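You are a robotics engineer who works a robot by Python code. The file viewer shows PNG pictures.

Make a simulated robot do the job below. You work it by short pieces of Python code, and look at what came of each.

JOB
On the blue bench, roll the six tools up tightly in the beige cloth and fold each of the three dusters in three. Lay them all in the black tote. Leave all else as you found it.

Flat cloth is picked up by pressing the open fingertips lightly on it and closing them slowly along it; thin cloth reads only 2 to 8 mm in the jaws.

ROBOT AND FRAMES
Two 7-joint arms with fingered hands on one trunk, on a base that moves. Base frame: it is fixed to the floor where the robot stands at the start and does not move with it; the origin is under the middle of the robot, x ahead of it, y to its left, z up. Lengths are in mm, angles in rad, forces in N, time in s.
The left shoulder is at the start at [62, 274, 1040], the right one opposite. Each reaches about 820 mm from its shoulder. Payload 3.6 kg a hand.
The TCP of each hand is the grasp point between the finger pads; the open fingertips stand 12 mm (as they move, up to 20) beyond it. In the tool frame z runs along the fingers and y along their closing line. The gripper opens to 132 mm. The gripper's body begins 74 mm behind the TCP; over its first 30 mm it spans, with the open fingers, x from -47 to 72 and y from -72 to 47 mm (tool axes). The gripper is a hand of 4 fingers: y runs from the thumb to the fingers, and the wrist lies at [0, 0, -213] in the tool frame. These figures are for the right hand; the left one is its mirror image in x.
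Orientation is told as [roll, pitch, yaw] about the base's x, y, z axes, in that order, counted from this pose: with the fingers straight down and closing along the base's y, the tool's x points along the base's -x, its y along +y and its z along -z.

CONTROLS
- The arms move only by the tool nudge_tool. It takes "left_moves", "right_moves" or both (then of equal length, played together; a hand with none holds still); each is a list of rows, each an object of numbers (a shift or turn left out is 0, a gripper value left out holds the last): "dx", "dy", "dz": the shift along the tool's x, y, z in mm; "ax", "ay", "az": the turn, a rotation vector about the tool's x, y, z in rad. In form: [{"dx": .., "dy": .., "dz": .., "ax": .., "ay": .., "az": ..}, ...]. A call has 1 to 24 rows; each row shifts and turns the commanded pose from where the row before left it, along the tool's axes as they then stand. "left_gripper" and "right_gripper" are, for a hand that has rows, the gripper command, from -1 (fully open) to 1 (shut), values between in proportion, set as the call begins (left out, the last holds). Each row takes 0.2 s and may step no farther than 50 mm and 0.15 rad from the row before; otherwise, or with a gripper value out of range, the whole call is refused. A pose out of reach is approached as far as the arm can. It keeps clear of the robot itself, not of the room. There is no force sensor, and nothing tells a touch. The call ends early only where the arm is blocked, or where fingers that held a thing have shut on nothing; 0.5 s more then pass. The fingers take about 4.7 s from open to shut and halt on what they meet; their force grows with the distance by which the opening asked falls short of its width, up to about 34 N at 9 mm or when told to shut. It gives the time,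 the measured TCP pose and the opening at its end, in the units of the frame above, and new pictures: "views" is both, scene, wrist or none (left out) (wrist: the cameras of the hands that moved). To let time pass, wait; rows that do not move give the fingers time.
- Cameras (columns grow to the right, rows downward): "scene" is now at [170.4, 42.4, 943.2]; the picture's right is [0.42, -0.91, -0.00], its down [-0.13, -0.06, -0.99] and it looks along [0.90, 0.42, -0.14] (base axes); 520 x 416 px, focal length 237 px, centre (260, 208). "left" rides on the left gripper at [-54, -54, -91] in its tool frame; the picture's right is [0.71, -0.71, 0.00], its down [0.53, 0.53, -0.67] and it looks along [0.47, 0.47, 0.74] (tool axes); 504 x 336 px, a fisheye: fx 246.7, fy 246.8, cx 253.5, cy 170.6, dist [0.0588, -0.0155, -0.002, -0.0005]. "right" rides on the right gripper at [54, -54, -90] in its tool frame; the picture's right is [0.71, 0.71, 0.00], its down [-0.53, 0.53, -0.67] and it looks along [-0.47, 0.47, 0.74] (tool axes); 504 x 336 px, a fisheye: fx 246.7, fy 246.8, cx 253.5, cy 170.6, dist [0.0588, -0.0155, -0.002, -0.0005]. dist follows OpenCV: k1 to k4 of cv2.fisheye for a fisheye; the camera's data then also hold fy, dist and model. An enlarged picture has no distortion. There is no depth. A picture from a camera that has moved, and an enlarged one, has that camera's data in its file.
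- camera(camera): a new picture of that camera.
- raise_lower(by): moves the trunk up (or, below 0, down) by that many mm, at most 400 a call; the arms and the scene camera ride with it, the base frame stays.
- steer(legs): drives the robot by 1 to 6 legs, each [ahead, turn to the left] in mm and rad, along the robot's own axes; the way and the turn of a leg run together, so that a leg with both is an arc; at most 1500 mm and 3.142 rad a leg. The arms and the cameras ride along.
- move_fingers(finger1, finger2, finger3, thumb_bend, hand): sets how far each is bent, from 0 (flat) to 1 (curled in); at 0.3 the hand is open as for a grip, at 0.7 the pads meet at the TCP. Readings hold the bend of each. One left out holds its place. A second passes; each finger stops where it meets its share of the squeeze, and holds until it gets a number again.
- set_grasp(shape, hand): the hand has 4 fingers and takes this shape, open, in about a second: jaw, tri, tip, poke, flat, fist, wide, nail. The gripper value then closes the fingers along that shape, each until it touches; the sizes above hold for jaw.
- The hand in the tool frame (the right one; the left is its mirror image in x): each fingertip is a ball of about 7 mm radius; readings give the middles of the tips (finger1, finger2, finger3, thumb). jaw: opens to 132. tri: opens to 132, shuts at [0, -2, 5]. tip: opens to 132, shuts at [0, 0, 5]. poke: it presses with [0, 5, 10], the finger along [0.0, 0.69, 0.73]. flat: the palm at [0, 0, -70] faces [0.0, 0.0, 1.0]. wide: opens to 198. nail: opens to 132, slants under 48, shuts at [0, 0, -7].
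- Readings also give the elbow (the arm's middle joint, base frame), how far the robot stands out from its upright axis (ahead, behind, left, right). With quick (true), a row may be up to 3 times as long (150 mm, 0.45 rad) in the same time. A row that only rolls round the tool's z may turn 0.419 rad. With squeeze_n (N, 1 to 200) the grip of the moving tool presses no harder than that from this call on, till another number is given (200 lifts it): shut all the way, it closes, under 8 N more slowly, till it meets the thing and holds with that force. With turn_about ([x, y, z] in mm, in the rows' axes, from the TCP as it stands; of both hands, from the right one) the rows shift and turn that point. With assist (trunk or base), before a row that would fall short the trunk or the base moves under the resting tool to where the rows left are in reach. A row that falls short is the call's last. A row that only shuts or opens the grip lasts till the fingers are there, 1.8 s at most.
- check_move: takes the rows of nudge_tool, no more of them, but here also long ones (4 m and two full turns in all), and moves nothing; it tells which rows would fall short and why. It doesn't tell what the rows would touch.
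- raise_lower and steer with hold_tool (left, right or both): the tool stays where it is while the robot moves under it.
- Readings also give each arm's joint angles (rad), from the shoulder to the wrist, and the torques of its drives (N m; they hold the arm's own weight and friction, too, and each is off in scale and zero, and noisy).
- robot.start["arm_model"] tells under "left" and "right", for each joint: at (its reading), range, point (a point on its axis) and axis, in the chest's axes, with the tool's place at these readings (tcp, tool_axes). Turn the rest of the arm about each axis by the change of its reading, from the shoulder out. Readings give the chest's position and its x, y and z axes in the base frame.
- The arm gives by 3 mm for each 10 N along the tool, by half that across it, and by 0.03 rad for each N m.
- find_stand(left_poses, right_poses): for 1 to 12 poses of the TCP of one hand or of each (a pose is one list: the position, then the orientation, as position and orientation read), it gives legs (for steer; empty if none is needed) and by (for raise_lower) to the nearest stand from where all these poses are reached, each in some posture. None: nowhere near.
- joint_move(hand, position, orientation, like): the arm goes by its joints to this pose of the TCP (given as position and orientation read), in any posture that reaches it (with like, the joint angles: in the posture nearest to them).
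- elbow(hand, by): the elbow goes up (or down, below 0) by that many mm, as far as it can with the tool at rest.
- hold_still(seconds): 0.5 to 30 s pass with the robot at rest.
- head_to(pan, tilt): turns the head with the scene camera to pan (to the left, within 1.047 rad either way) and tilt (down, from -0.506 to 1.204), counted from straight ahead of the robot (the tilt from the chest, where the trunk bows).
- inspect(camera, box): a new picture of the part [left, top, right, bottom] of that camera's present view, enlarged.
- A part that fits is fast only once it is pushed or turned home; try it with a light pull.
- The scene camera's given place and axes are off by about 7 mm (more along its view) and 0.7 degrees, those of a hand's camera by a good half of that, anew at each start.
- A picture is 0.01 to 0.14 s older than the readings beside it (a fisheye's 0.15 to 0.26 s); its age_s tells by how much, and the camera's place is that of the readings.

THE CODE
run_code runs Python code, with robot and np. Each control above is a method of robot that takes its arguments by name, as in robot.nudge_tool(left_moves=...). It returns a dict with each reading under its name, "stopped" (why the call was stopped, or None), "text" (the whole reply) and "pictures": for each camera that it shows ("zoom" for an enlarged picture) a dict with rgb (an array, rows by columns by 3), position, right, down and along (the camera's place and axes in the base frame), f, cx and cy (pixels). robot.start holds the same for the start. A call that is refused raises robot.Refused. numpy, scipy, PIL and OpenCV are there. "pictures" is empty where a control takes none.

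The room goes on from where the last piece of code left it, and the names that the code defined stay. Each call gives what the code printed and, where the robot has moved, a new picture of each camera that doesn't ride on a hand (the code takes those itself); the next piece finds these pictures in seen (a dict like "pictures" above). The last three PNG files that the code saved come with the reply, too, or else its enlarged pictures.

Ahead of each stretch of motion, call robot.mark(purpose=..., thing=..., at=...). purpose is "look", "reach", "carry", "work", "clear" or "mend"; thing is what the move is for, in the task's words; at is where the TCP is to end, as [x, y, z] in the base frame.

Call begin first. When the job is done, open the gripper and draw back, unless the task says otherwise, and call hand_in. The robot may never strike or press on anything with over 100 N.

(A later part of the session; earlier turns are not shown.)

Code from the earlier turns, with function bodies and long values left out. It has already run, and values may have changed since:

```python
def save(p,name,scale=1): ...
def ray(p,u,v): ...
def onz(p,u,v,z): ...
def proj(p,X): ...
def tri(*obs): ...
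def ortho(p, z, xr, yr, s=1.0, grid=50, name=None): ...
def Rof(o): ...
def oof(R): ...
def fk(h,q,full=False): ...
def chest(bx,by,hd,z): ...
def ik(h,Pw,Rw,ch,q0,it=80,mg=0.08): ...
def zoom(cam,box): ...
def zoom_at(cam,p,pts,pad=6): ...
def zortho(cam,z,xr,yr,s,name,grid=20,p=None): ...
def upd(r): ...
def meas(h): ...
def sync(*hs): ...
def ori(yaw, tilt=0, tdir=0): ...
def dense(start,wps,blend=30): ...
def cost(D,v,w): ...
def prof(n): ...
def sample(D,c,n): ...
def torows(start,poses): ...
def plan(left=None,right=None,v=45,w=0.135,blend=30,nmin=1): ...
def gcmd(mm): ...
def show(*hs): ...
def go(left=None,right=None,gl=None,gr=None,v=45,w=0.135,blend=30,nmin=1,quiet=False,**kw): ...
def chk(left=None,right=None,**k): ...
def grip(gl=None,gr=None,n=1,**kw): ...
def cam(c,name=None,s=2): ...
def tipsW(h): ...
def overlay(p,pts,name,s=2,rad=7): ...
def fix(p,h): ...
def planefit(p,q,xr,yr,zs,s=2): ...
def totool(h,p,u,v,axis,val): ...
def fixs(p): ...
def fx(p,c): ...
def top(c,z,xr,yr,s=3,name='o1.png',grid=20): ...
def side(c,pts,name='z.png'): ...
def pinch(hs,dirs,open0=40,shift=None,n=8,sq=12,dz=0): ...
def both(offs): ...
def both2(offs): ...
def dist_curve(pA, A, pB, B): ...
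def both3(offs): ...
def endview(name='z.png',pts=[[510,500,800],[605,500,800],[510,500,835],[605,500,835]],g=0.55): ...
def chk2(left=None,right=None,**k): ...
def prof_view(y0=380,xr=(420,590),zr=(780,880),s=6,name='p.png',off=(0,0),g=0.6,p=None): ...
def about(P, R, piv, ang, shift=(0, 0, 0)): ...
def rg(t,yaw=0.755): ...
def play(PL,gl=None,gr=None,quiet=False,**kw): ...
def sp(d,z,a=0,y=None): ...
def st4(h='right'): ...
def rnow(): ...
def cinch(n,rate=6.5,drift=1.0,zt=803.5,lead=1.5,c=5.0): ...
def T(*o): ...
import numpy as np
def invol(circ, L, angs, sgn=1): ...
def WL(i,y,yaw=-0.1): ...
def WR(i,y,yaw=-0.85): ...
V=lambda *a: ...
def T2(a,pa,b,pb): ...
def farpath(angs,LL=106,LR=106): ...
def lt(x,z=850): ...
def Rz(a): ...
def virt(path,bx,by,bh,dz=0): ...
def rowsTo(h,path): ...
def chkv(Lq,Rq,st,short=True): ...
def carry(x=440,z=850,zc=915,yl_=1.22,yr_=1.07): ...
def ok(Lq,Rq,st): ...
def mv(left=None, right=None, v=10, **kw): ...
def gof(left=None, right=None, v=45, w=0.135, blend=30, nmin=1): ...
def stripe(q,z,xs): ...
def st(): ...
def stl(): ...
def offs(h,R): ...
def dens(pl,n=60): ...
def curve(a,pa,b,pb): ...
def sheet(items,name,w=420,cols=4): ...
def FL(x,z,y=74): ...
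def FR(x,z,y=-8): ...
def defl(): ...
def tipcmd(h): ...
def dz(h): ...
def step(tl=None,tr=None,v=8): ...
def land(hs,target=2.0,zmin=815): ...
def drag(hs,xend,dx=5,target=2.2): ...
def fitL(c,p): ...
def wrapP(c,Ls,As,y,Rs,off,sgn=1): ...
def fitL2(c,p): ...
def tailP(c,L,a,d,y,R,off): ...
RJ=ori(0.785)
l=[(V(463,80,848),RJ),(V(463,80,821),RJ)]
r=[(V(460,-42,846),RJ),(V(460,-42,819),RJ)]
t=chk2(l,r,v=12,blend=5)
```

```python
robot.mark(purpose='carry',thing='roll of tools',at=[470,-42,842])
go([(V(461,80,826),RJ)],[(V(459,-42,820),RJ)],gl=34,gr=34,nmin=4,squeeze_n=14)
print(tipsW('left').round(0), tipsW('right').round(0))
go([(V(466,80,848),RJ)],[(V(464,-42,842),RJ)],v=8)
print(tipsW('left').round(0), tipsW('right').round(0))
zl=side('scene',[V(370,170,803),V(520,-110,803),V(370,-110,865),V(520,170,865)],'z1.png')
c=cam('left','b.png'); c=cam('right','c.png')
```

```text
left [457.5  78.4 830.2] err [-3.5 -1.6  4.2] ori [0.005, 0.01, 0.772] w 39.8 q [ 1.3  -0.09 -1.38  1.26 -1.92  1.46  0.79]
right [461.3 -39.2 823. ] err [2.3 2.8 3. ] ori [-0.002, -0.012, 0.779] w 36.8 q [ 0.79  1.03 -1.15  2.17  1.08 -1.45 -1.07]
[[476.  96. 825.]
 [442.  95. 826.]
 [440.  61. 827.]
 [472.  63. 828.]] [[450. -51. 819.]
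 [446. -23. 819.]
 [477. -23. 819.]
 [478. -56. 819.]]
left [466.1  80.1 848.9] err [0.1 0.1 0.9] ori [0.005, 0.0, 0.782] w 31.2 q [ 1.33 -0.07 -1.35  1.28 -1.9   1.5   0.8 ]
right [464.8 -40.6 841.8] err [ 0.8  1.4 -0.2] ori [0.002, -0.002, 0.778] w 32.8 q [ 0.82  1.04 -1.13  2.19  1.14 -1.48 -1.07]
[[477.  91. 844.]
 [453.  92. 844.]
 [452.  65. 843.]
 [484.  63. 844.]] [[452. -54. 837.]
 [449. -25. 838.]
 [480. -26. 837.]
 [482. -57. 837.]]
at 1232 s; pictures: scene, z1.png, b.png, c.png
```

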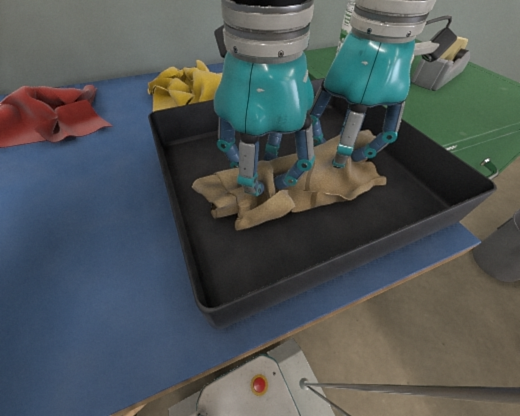

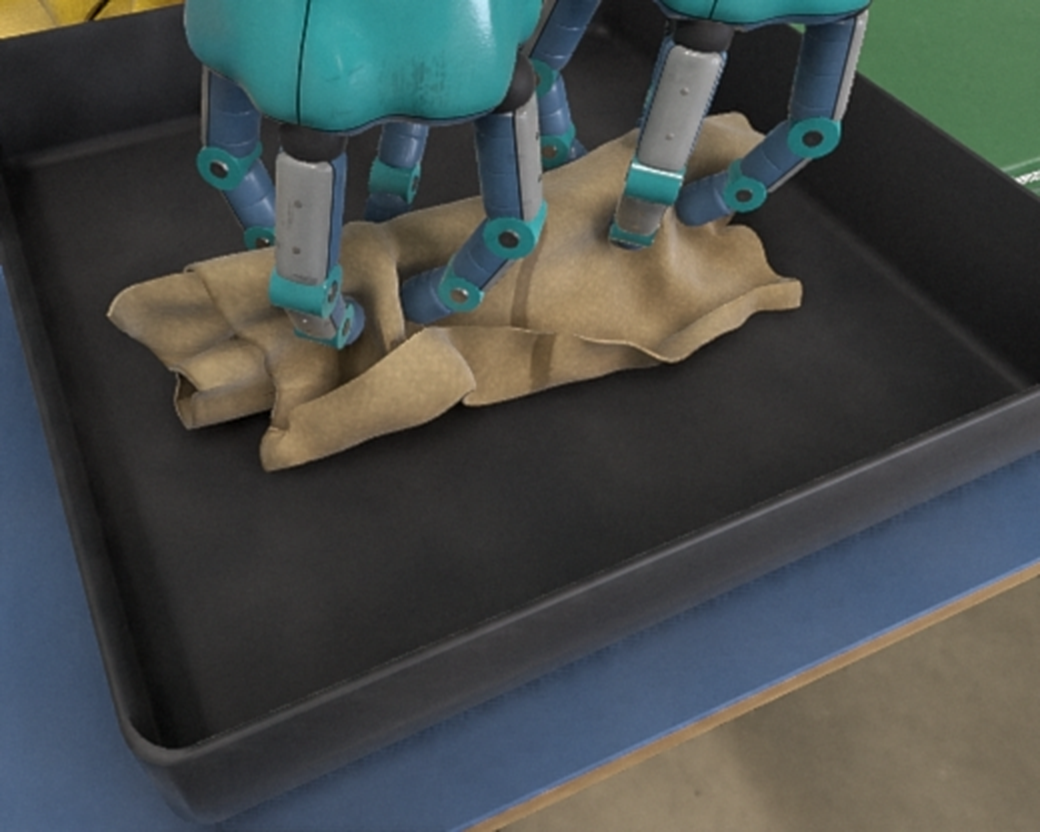

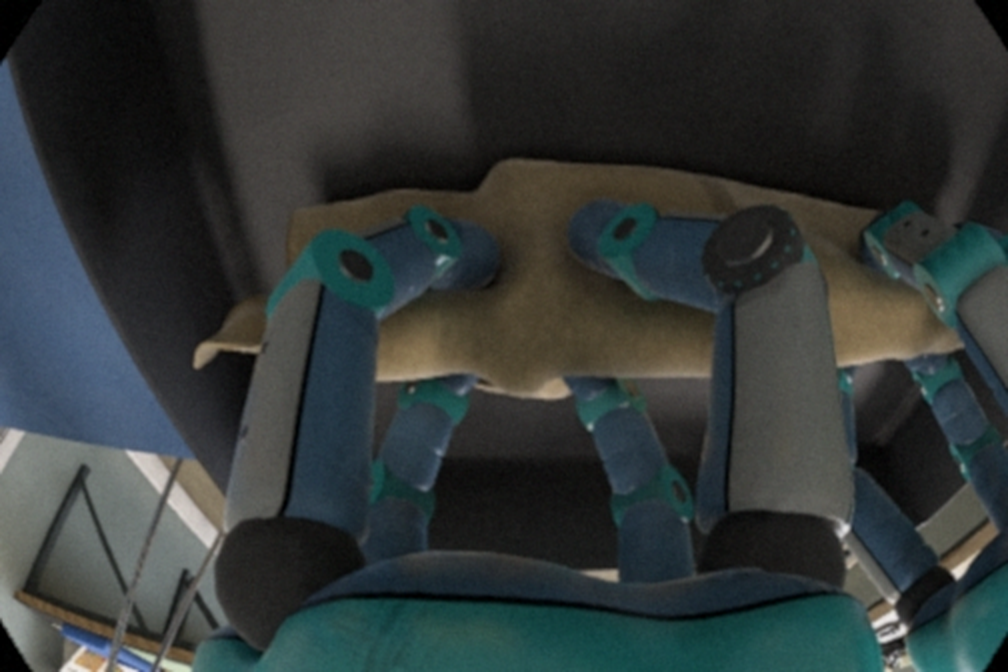

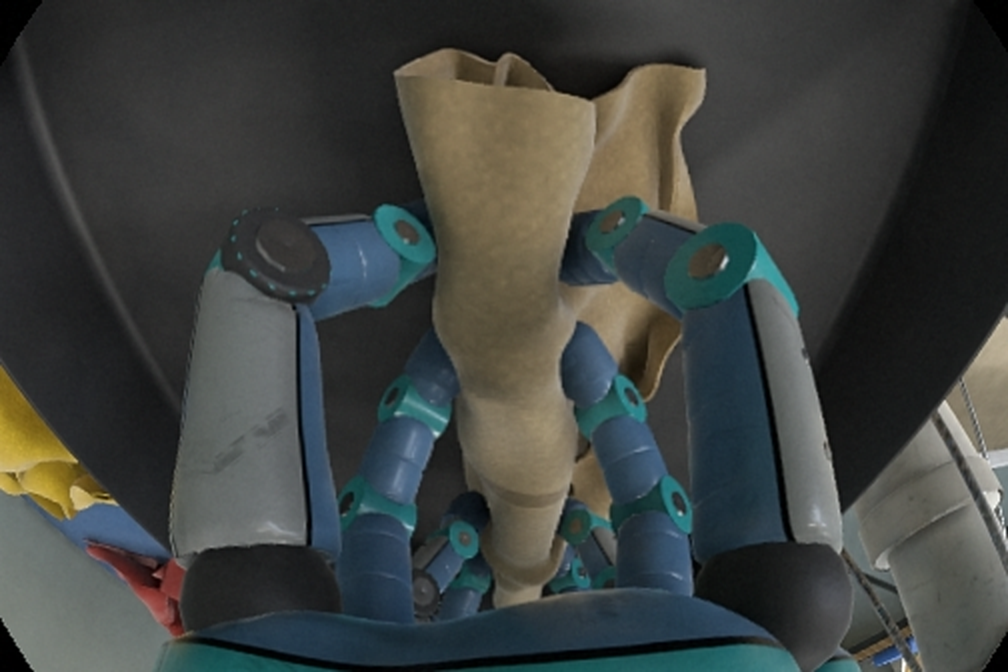

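```python
grip(gl=14,gr=20,n=4,squeeze_n=14)
print(tipsW('left').round(0), tipsW('right').round(0))
go([(V(482,80,893),RJ)],[(V(480,-42,887),RJ)],v=10)
print(tipsW('left').round(0), tipsW('right').round(0))
zl=side('scene',[V(420,170,803),V(520,-110,803),V(420,-110,905),V(520,170,905)],'z1.png')
c=cam('left','b.png'); c=cam('right','c.png')
```

```text
left [466.1  80.  848.7] err [0.1 0.  0.7] ori [0.005, 0.002, 0.782] w 24.6 q [ 1.33 -0.07 -1.35  1.28 -1.9   1.5   0.79]
right [464.5 -40.4 841.3] err [ 0.5  1.6 -0.7] ori [0.002, -0.002, 0.778] w 23.6 q [ 0.82  1.04 -1.13  2.19  1.14 -1.48 -1.07]
[[474.  87. 845.]
 [459.  88. 846.]
 [456.  70. 845.]
 [479.  67. 846.]] [[456. -48. 838.]
 [455. -30. 838.]
 [475. -32. 837.]
 [475. -50. 837.]]
left [482.5  79.6 893.1] err [ 0.5 -0.4  0.1] ori [0.005, 0.002, 0.782] w 20.2 q [ 1.41 -0.04 -1.28  1.28 -1.84  1.56  0.77]
right [480.8 -40.6 886.1] err [ 0.8  1.4 -0.9] ori [0.002, -0.003, 0.776] w 17.8 q [ 0.91  1.07 -1.06  2.19  1.27 -1.55 -1.08]
[[489.  86. 890.]
 [476.  87. 890.]
 [473.  70. 889.]
 [492.  71. 890.]] [[472. -51. 882.]
 [470. -30. 881.]
 [491. -30. 880.]
 [492. -53. 881.]]
at 1236 s; pictures: scene, z1.png, b.png, c.png
```

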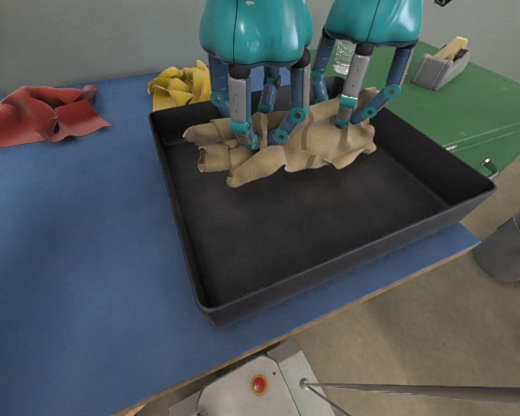

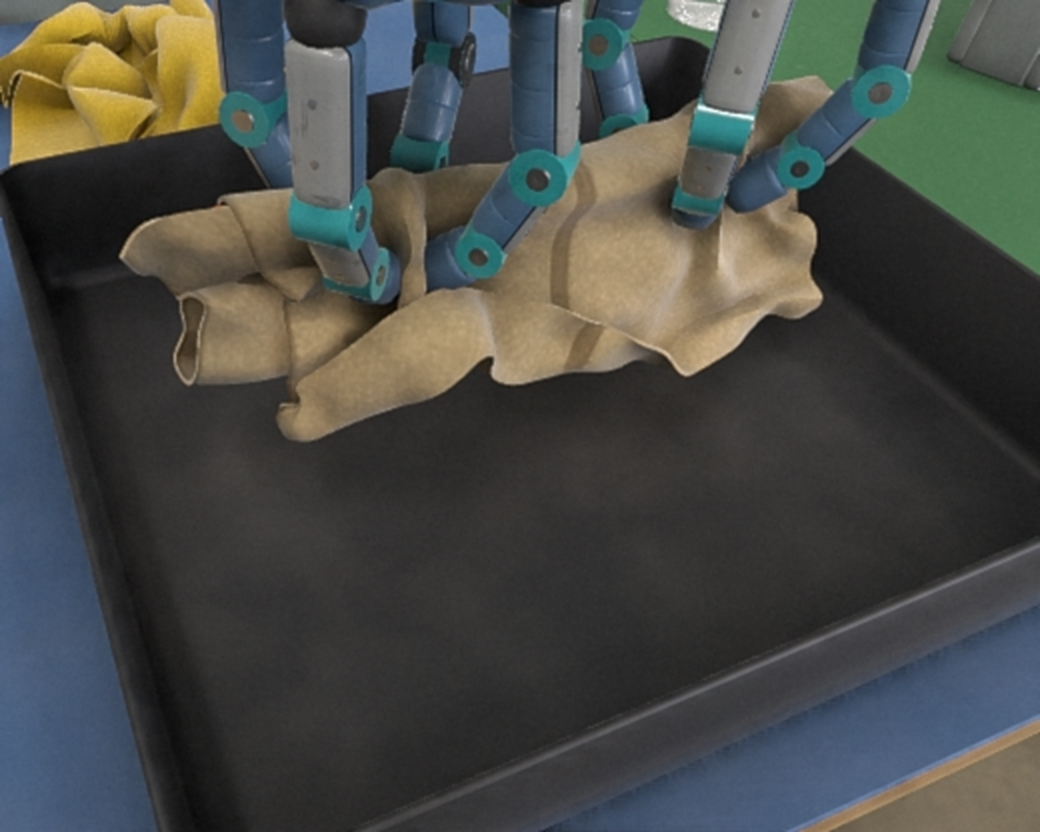

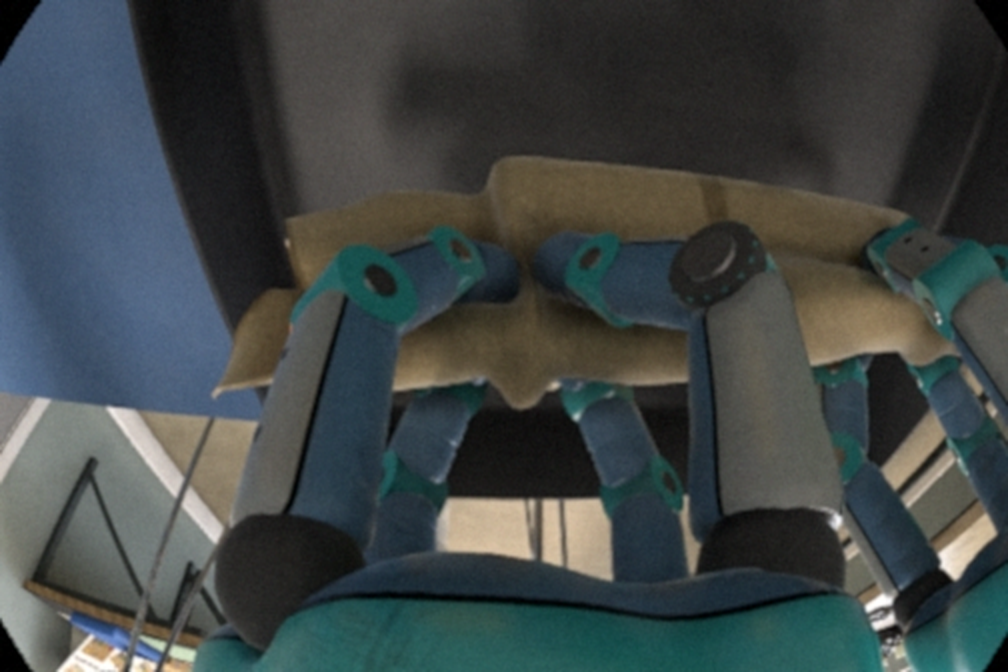

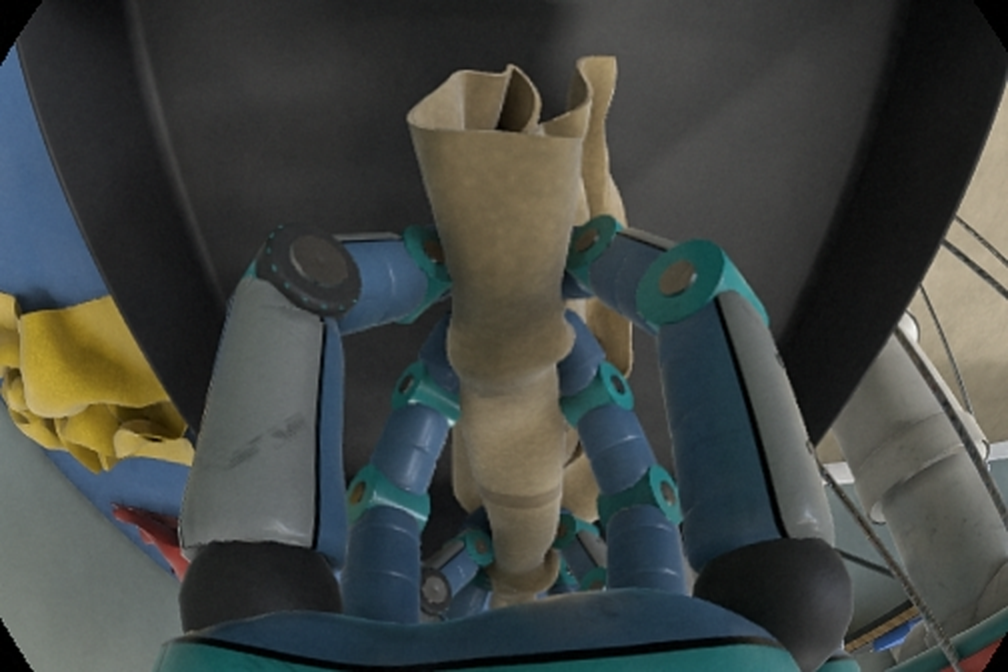

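```python
robot.mark(purpose='carry',thing='roll of tools',at=[470,-42,838])
xs=[(530,886),(545,872),(535,856),(505,844),(470,838)]
l=[(V(x+2,80,z+6),RJ) for x,z in xs]; r=[(V(x,-42,z),RJ) for x,z in xs]
t=chk2(l,r,v=12,blend=10); print(t)
if t.startswith('every'):
    go(l,r,v=11,blend=10)
print(tipsW('left').round(0), tipsW('right').round(0))
zl=side('scene',[V(420,170,803),V(520,-110,803),V(420,-110,865),V(520,170,865)],'z1.png')
c=cam('left','b.png'); c=cam('right','c.png')
```

```text
left hand would fall short: row 7 (row 7: the arm would meet the robot's body; short by 5.0 mm and 0.0 rad; another posture of the arm reaches the last pose; with assist the robot looks for a place from which the rows are in reach)
[[489.  86. 890.]
 [476.  87. 890.]
 [473.  70. 889.]
 [492.  71. 890.]] [[472. -51. 882.]
 [470. -30. 881.]
 [491. -30. 880.]
 [492. -53. 881.]]
at 1236 s; pictures: scene, z1.png, b.png, c.png
```

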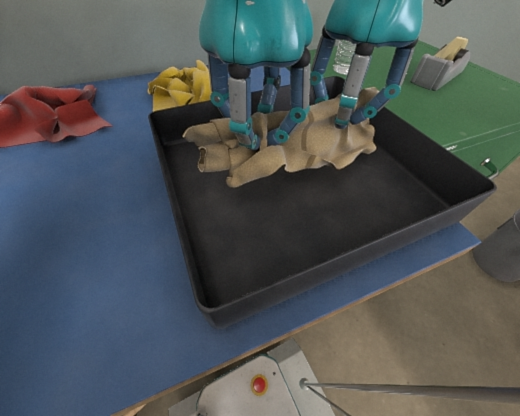

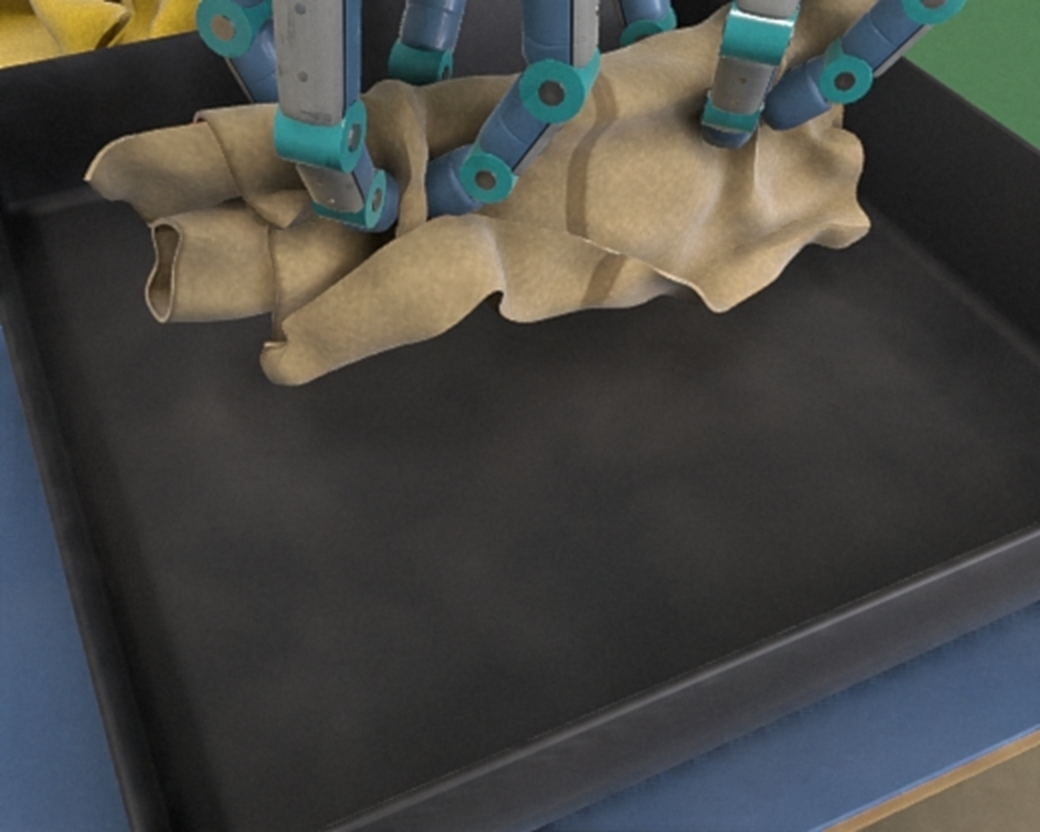

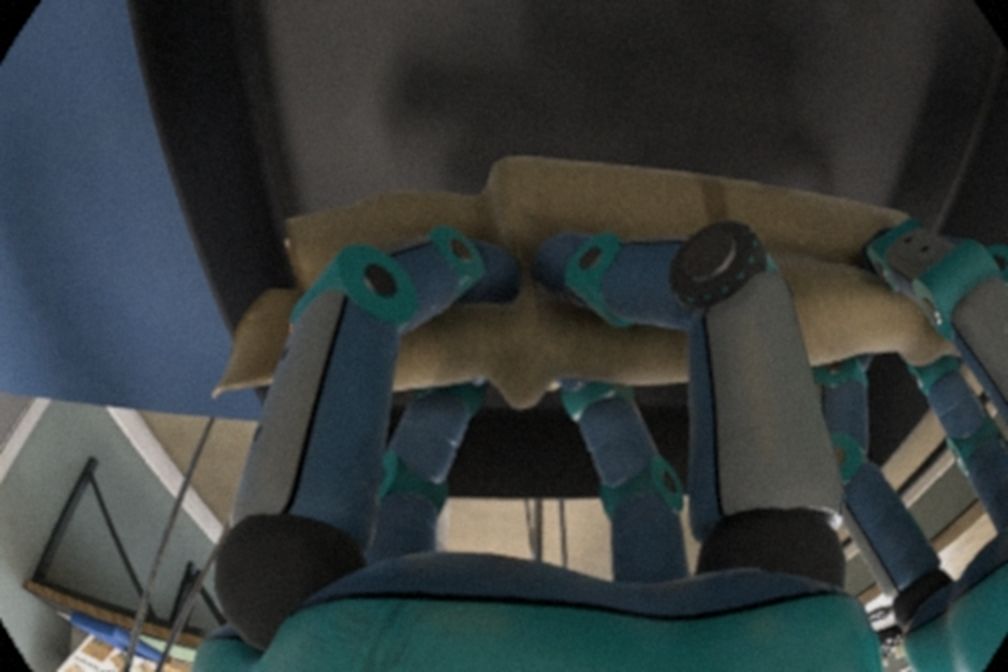

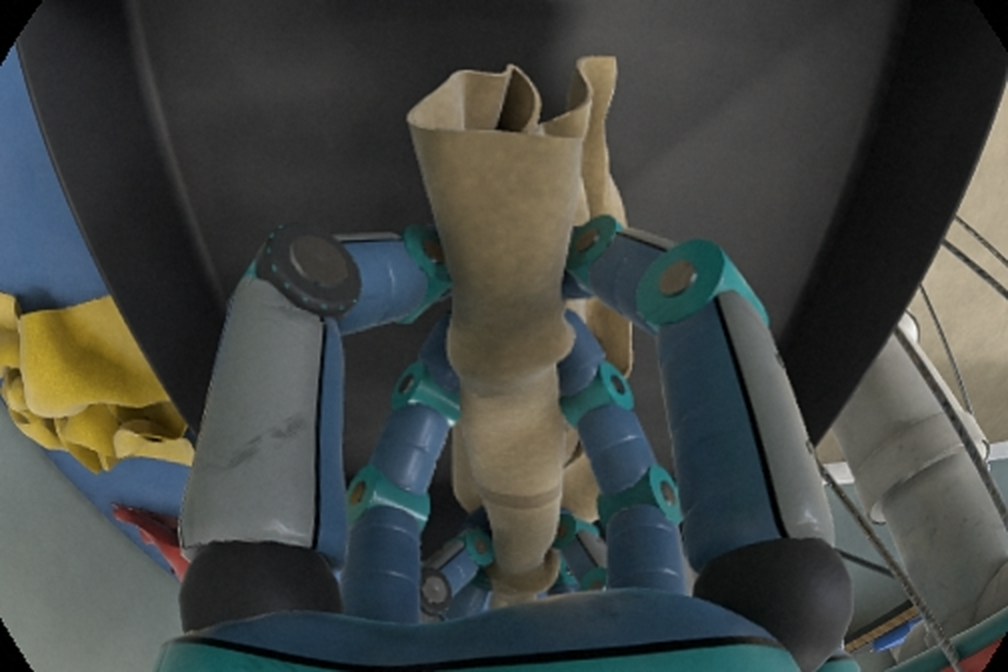

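```python
xs=[(512,884),(524,870),(515,855),(490,844),(460,838)]
l=[(V(x+2,80,z+6),RJ) for x,z in xs]; r=[(V(x,-42,z),RJ) for x,z in xs]
t=chk2(l,r,v=12,blend=10); print(t)
print(chk2(l+[(V(405,80,840),RJ)],r+[(V(403,-42,834),RJ)],v=12,blend=10))
if t.startswith('every'):
    go(l,r,v=11,blend=10)
print(tipsW('left').round(0), tipsW('right').round(0))
zl=side('scene',[V(420,170,803),V(520,-110,803),V(420,-110,865),V(520,170,865)],'z1.png')
c=cam('left','b.png'); c=cam('right','c.png')
```

```text
every row is in reach
every row is in reach
left [462.1  80.7 845. ] err [0.1 0.7 1. ] ori [0.005, 0.0, 0.784] w 20.0 q [ 1.31 -0.08 -1.35  1.28 -1.92  1.5   0.8 ]
right [460.8 -40.1 838.1] err [0.8 1.9 0.1] ori [0.002, -0.003, 0.779] w 17.4 q [ 0.81  1.04 -1.13  2.2   1.13 -1.48 -1.06]
[[468.  87. 842.]
 [455.  88. 842.]
 [453.  71. 841.]
 [472.  70. 843.]] [[452. -51. 834.]
 [450. -29. 832.]
 [471. -30. 832.]
 [472. -52. 833.]]
at 1239 s; pictures: scene, z1.png, b.png, c.png
```

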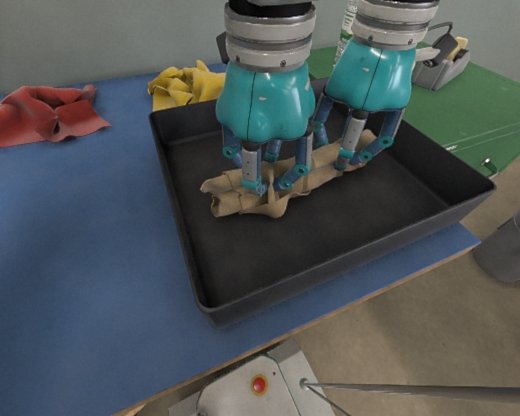

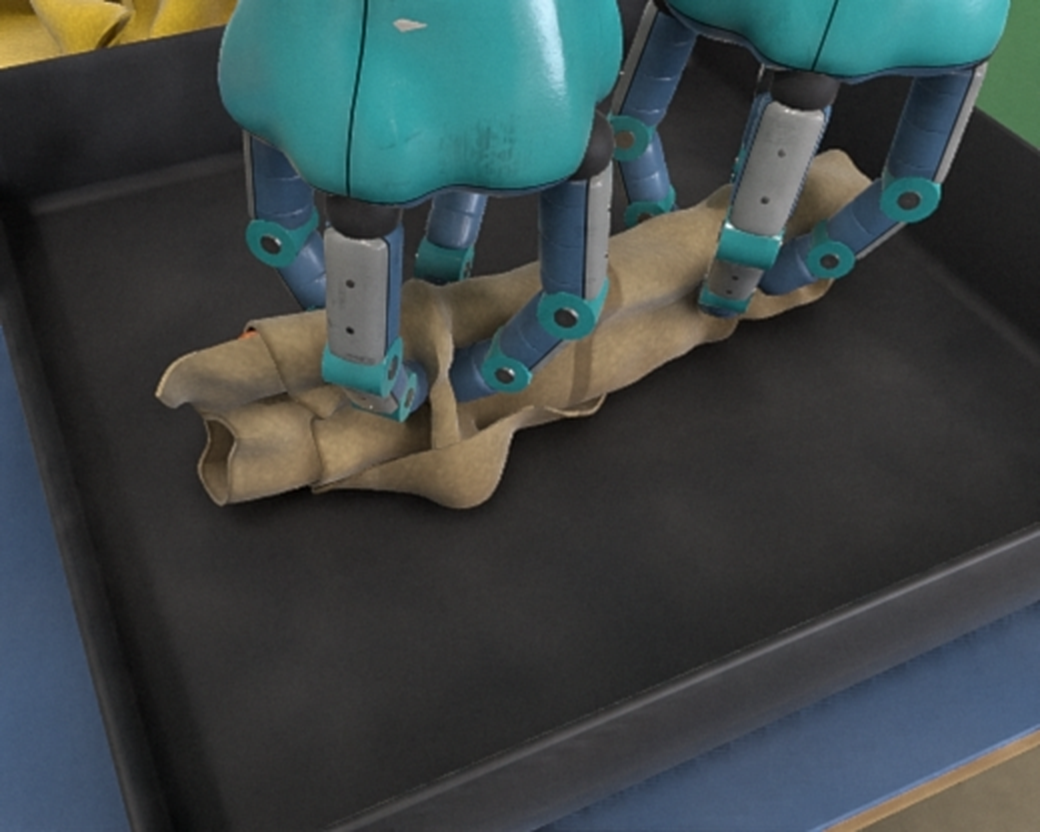

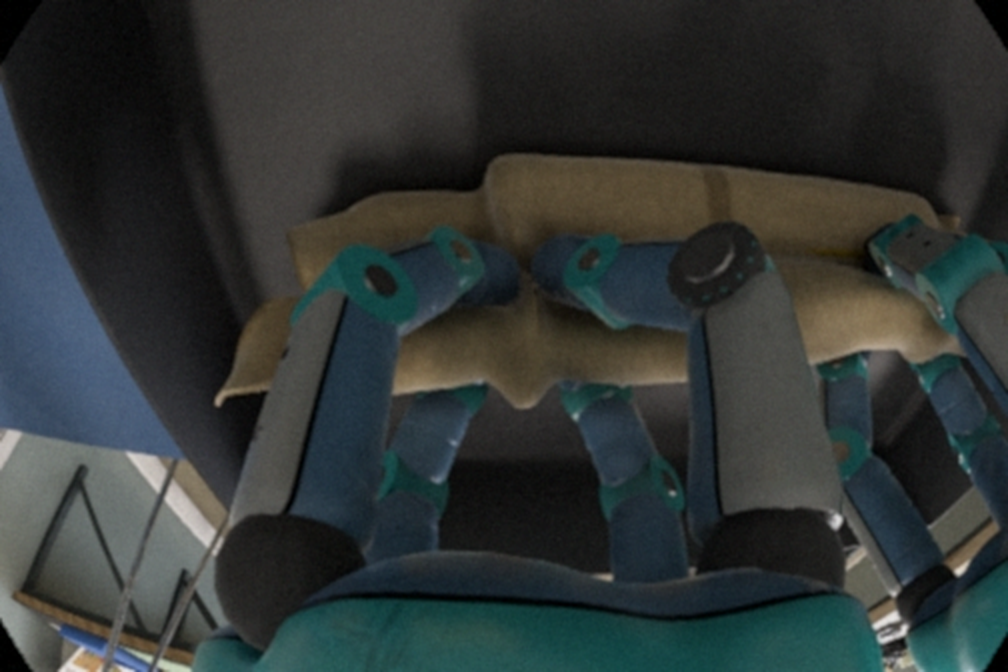

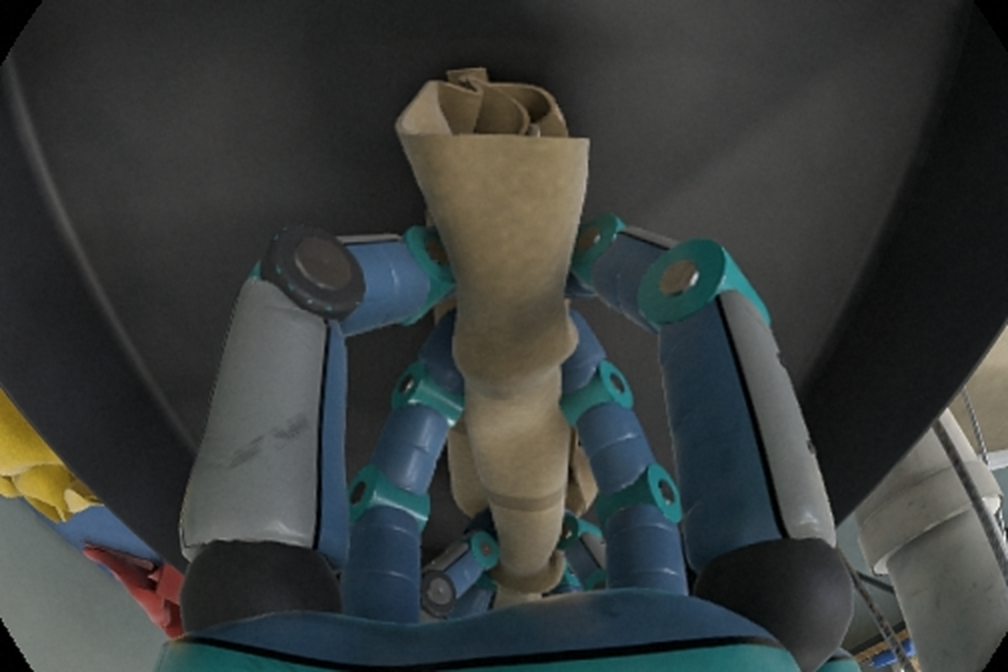

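```python
robot.mark(purpose='carry',thing='roll of tools',at=[408,-42,831])
l=[(V(440,80,837),RJ),(V(410,80,833),RJ)]; r=[(V(438,-42,833),RJ),(V(408,-42,831),RJ)]
go(l,r,v=9,blend=10)
print(tipsW('left').round(0), tipsW('right').round(0))
zl=side('scene',[V(370,170,803),V(470,-110,803),V(370,-110,865),V(470,170,865)],'z1.png')
c=cam('left','b.png'); c=cam('right','c.png')
```

```text
left [413.2  80.4 837.9] err [3.2 0.4 4.9] ori [-0.002, -0.009, 0.782] w 19.6 q [ 1.28 -0.09 -1.4   1.44 -1.96  1.52  0.96]
right [411.4 -39.9 832.8] err [3.4 2.1 1.8] ori [-0.002, -0.011, 0.777] w 17.6 q [ 0.74  1.08 -1.17  2.36  1.03 -1.49 -0.95]
[[418.  86. 835.]
 [408.  86. 835.]
 [403.  71. 833.]
 [423.  70. 834.]] [[401. -50. 827.]
 [399. -27. 826.]
 [423. -28. 829.]
 [423. -51. 828.]]
at 1245 s; pictures: scene, z1.png, b.png, c.png
```

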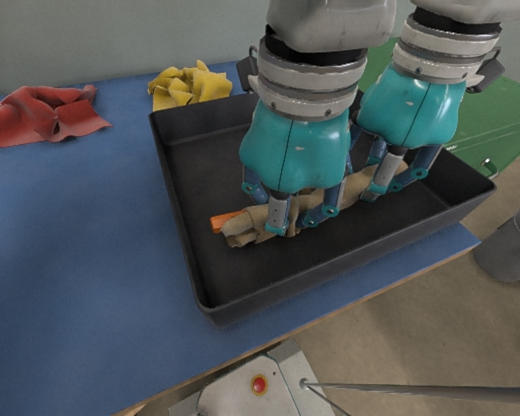

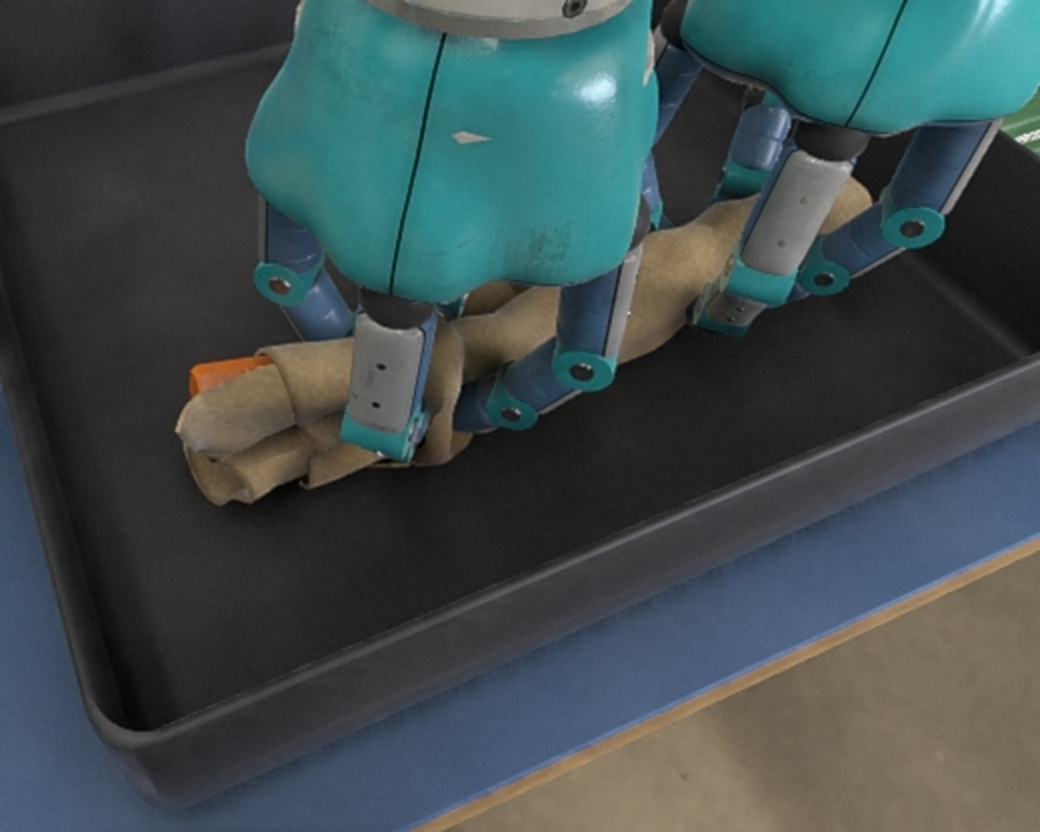

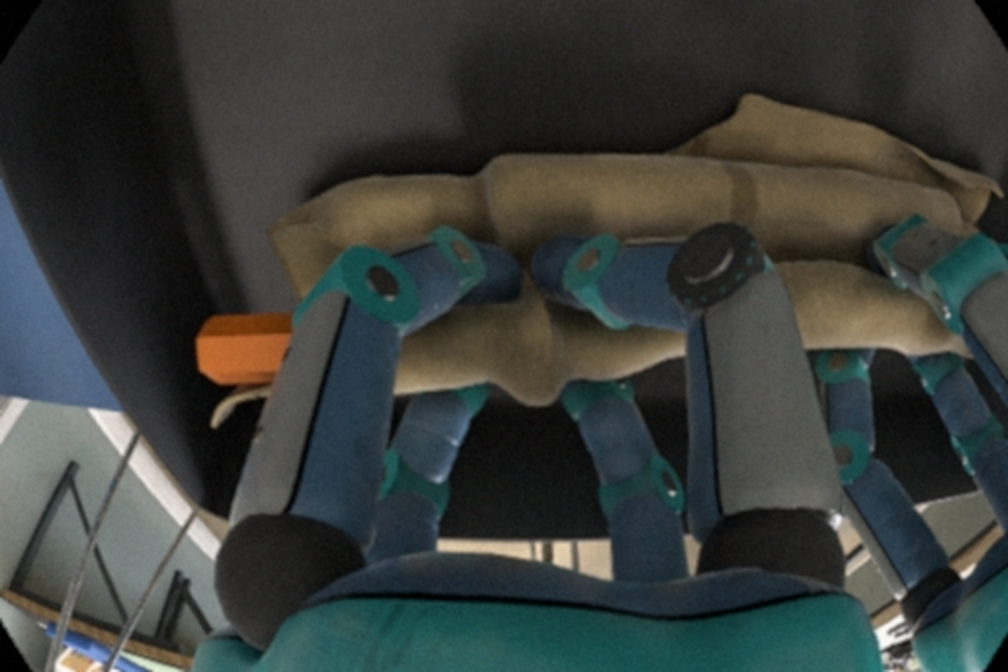

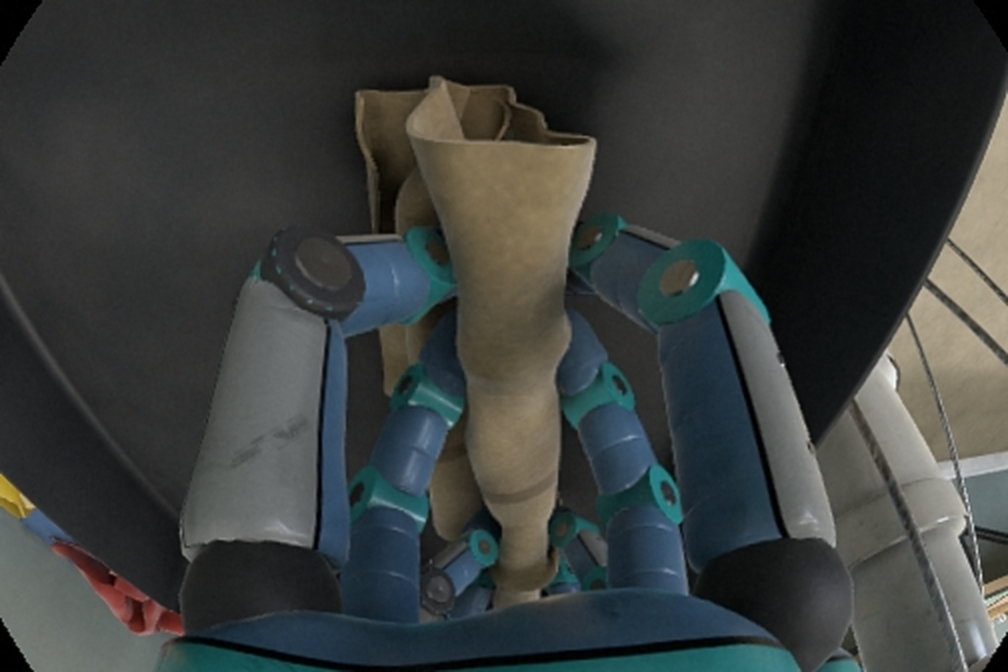

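```python
robot.mark(purpose='clear',thing='roll of tools',at=[412,-42,880])
go([(V(412,80,835),RJ)],[(V(410,-42,831),RJ)],gl=78,gr=78,nmin=9)
print(tipsW('left').round(0), tipsW('right').round(0))
zl=side('scene',[V(370,170,803),V(470,-110,803),V(370,-110,865),V(470,170,865)],'z1.png')
c=cam('left','b.png'); c=cam('right','c.png')
```

```text
left [412.2  80.2 835.9] err [0.2 0.2 0.9] ori [0.005, -0.002, 0.784] w 78.2 q [ 1.28 -0.09 -1.4   1.43 -1.96  1.52  0.96]
right [410.7 -40.9 830.4] err [ 0.7  1.1 -0.6] ori [0.004, -0.002, 0.778] w 78.0 q [ 0.74  1.08 -1.17  2.35  1.04 -1.49 -0.96]
[[445. 113. 831.]
 [381. 112. 831.]
 [379.  47. 832.]
 [444.  48. 831.]] [[379. -72. 825.]
 [379.  -9. 826.]
 [443.  -9. 825.]
 [444. -74. 826.]]
at 1248 s; pictures: scene, z1.png, b.png, c.png
```

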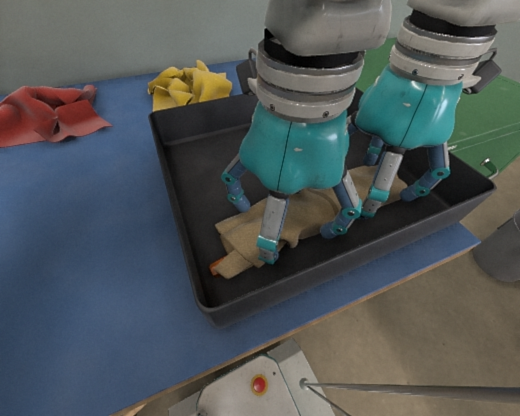

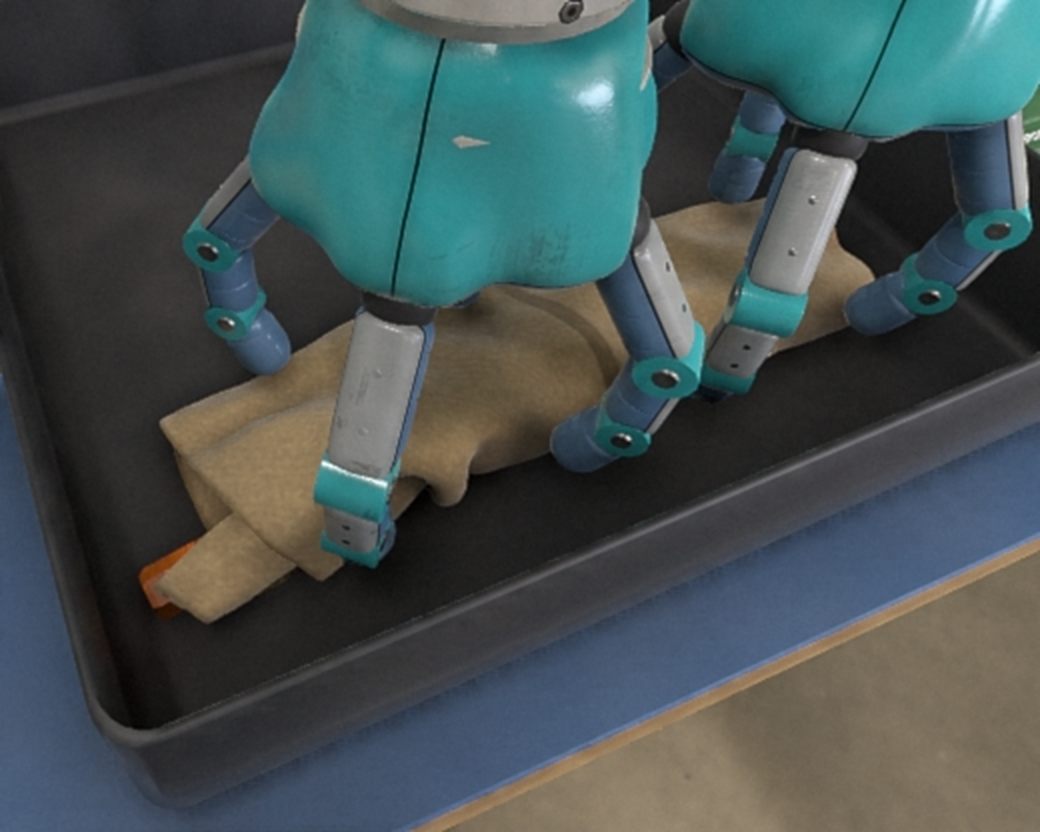

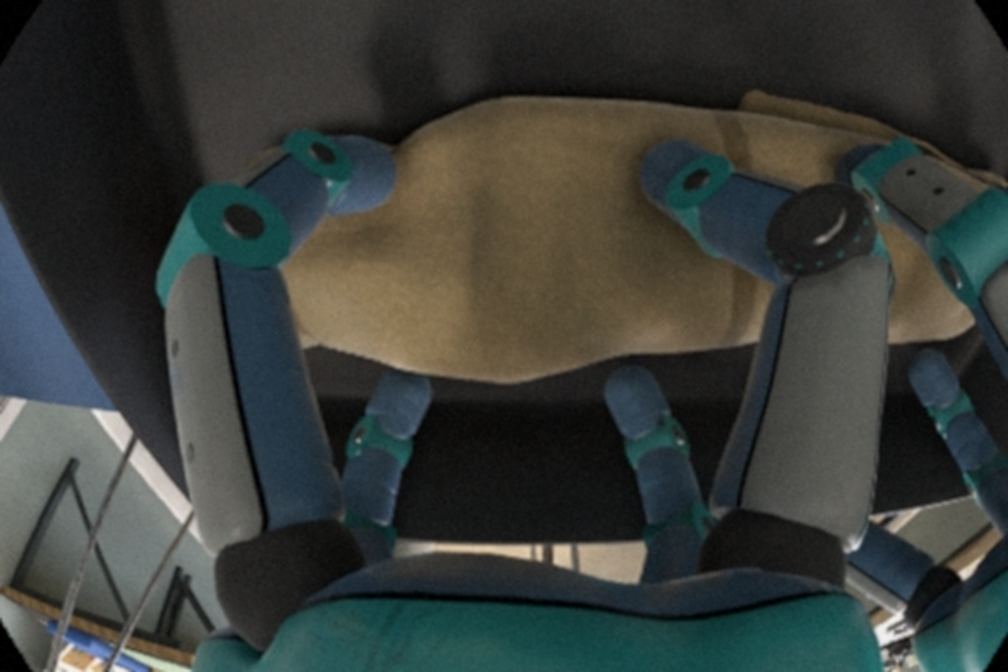

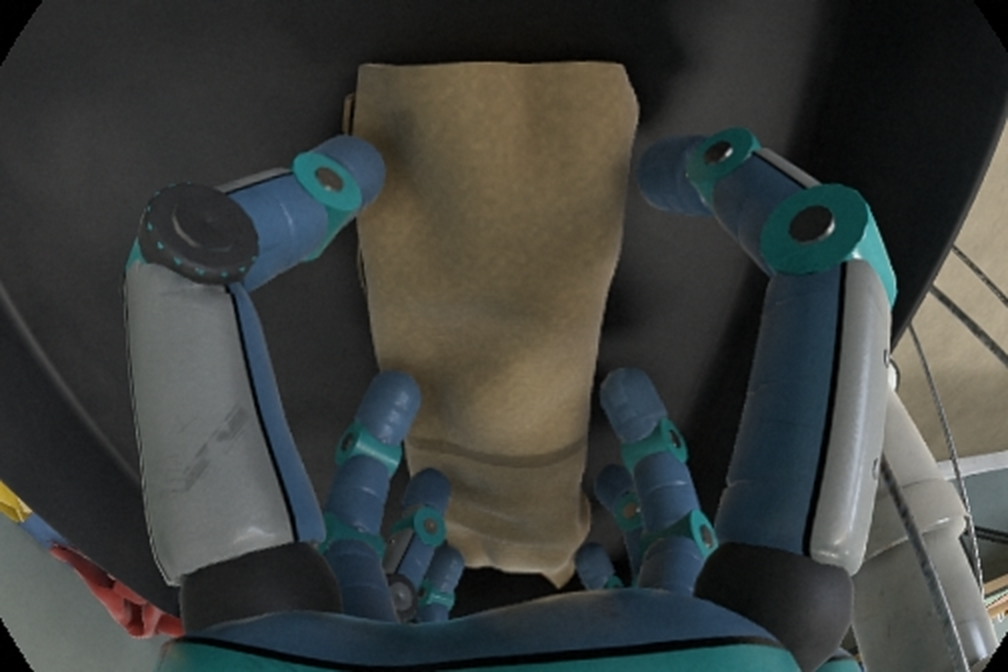

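```python
l=[(V(413,82,865),RJ),(V(425,105,885),RJ)]; r=[(V(412,-44,862),RJ),(V(430,-55,895),RJ)]
go(l,r,v=20,blend=10)
top('scene',812,(340,500),(-130,190),3,'o1.png')
top('left',812,(340,500),(-110,190),3,'o2.png')
top('right',812,(340,500),(-140,160),3,'o3.png')
```

```text
left [425.5 105.3 886.3] err [0.5 0.3 1.3] ori [0.005, 0.0, 0.782] w 78.2 q [ 1.34  0.02 -1.31  1.57 -1.88  1.6   0.98]
right [430.9 -54.1 895.2] err [0.9 0.9 0.2] ori [0.004, -0.003, 0.777] w 78.0 q [ 0.85  1.18 -1.05  2.39  1.26 -1.54 -0.99]
at 1250 s; pictures: scene, o1.png, o2.png, o3.png
```

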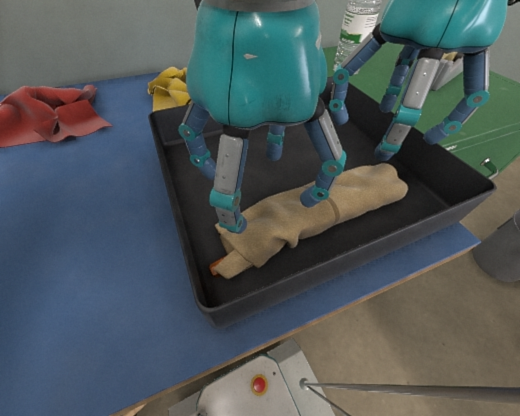

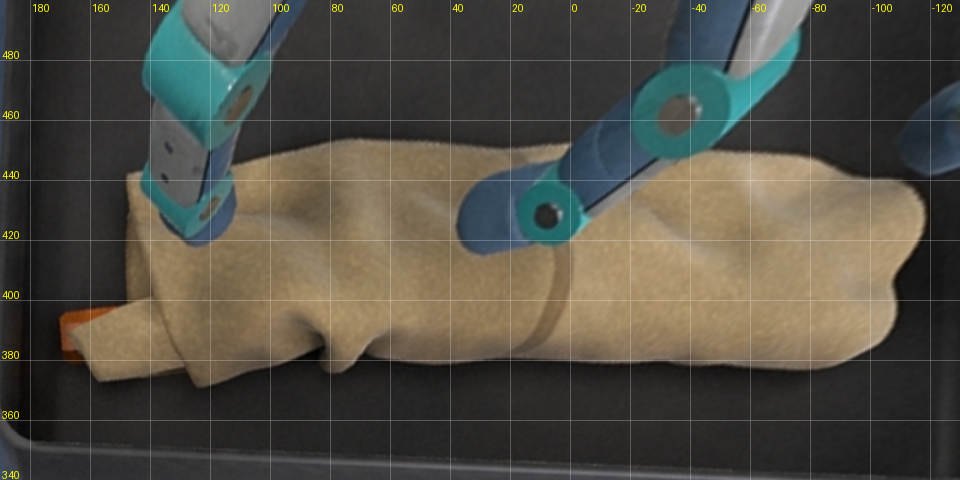

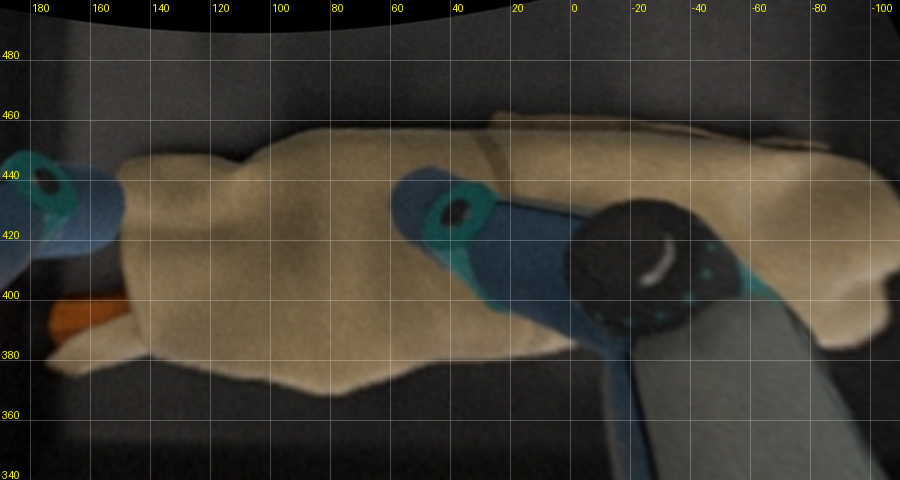

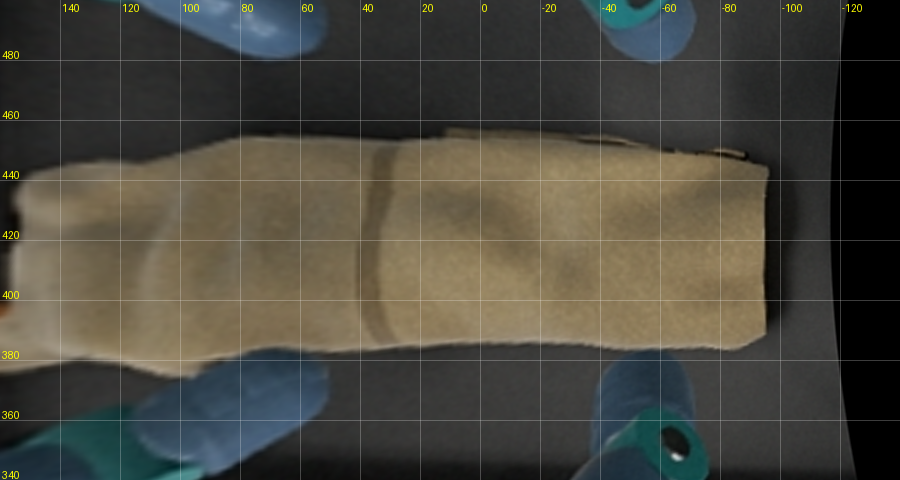

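```python
zs=side('scene',[V(360,190,803),V(460,100,803),V(360,100,860),V(460,190,860)],'z1.png')
zl=side('left',[V(360,190,803),V(460,110,803),V(360,110,840),V(460,190,840)],'z2.png')
zr=side('right',[V(370,-110,803),V(470,-40,803),V(370,-40,840),V(470,-110,840)],'z3.png')
```

```text
at 1250 s; pictures: z1.png, z2.png, z3.png
```

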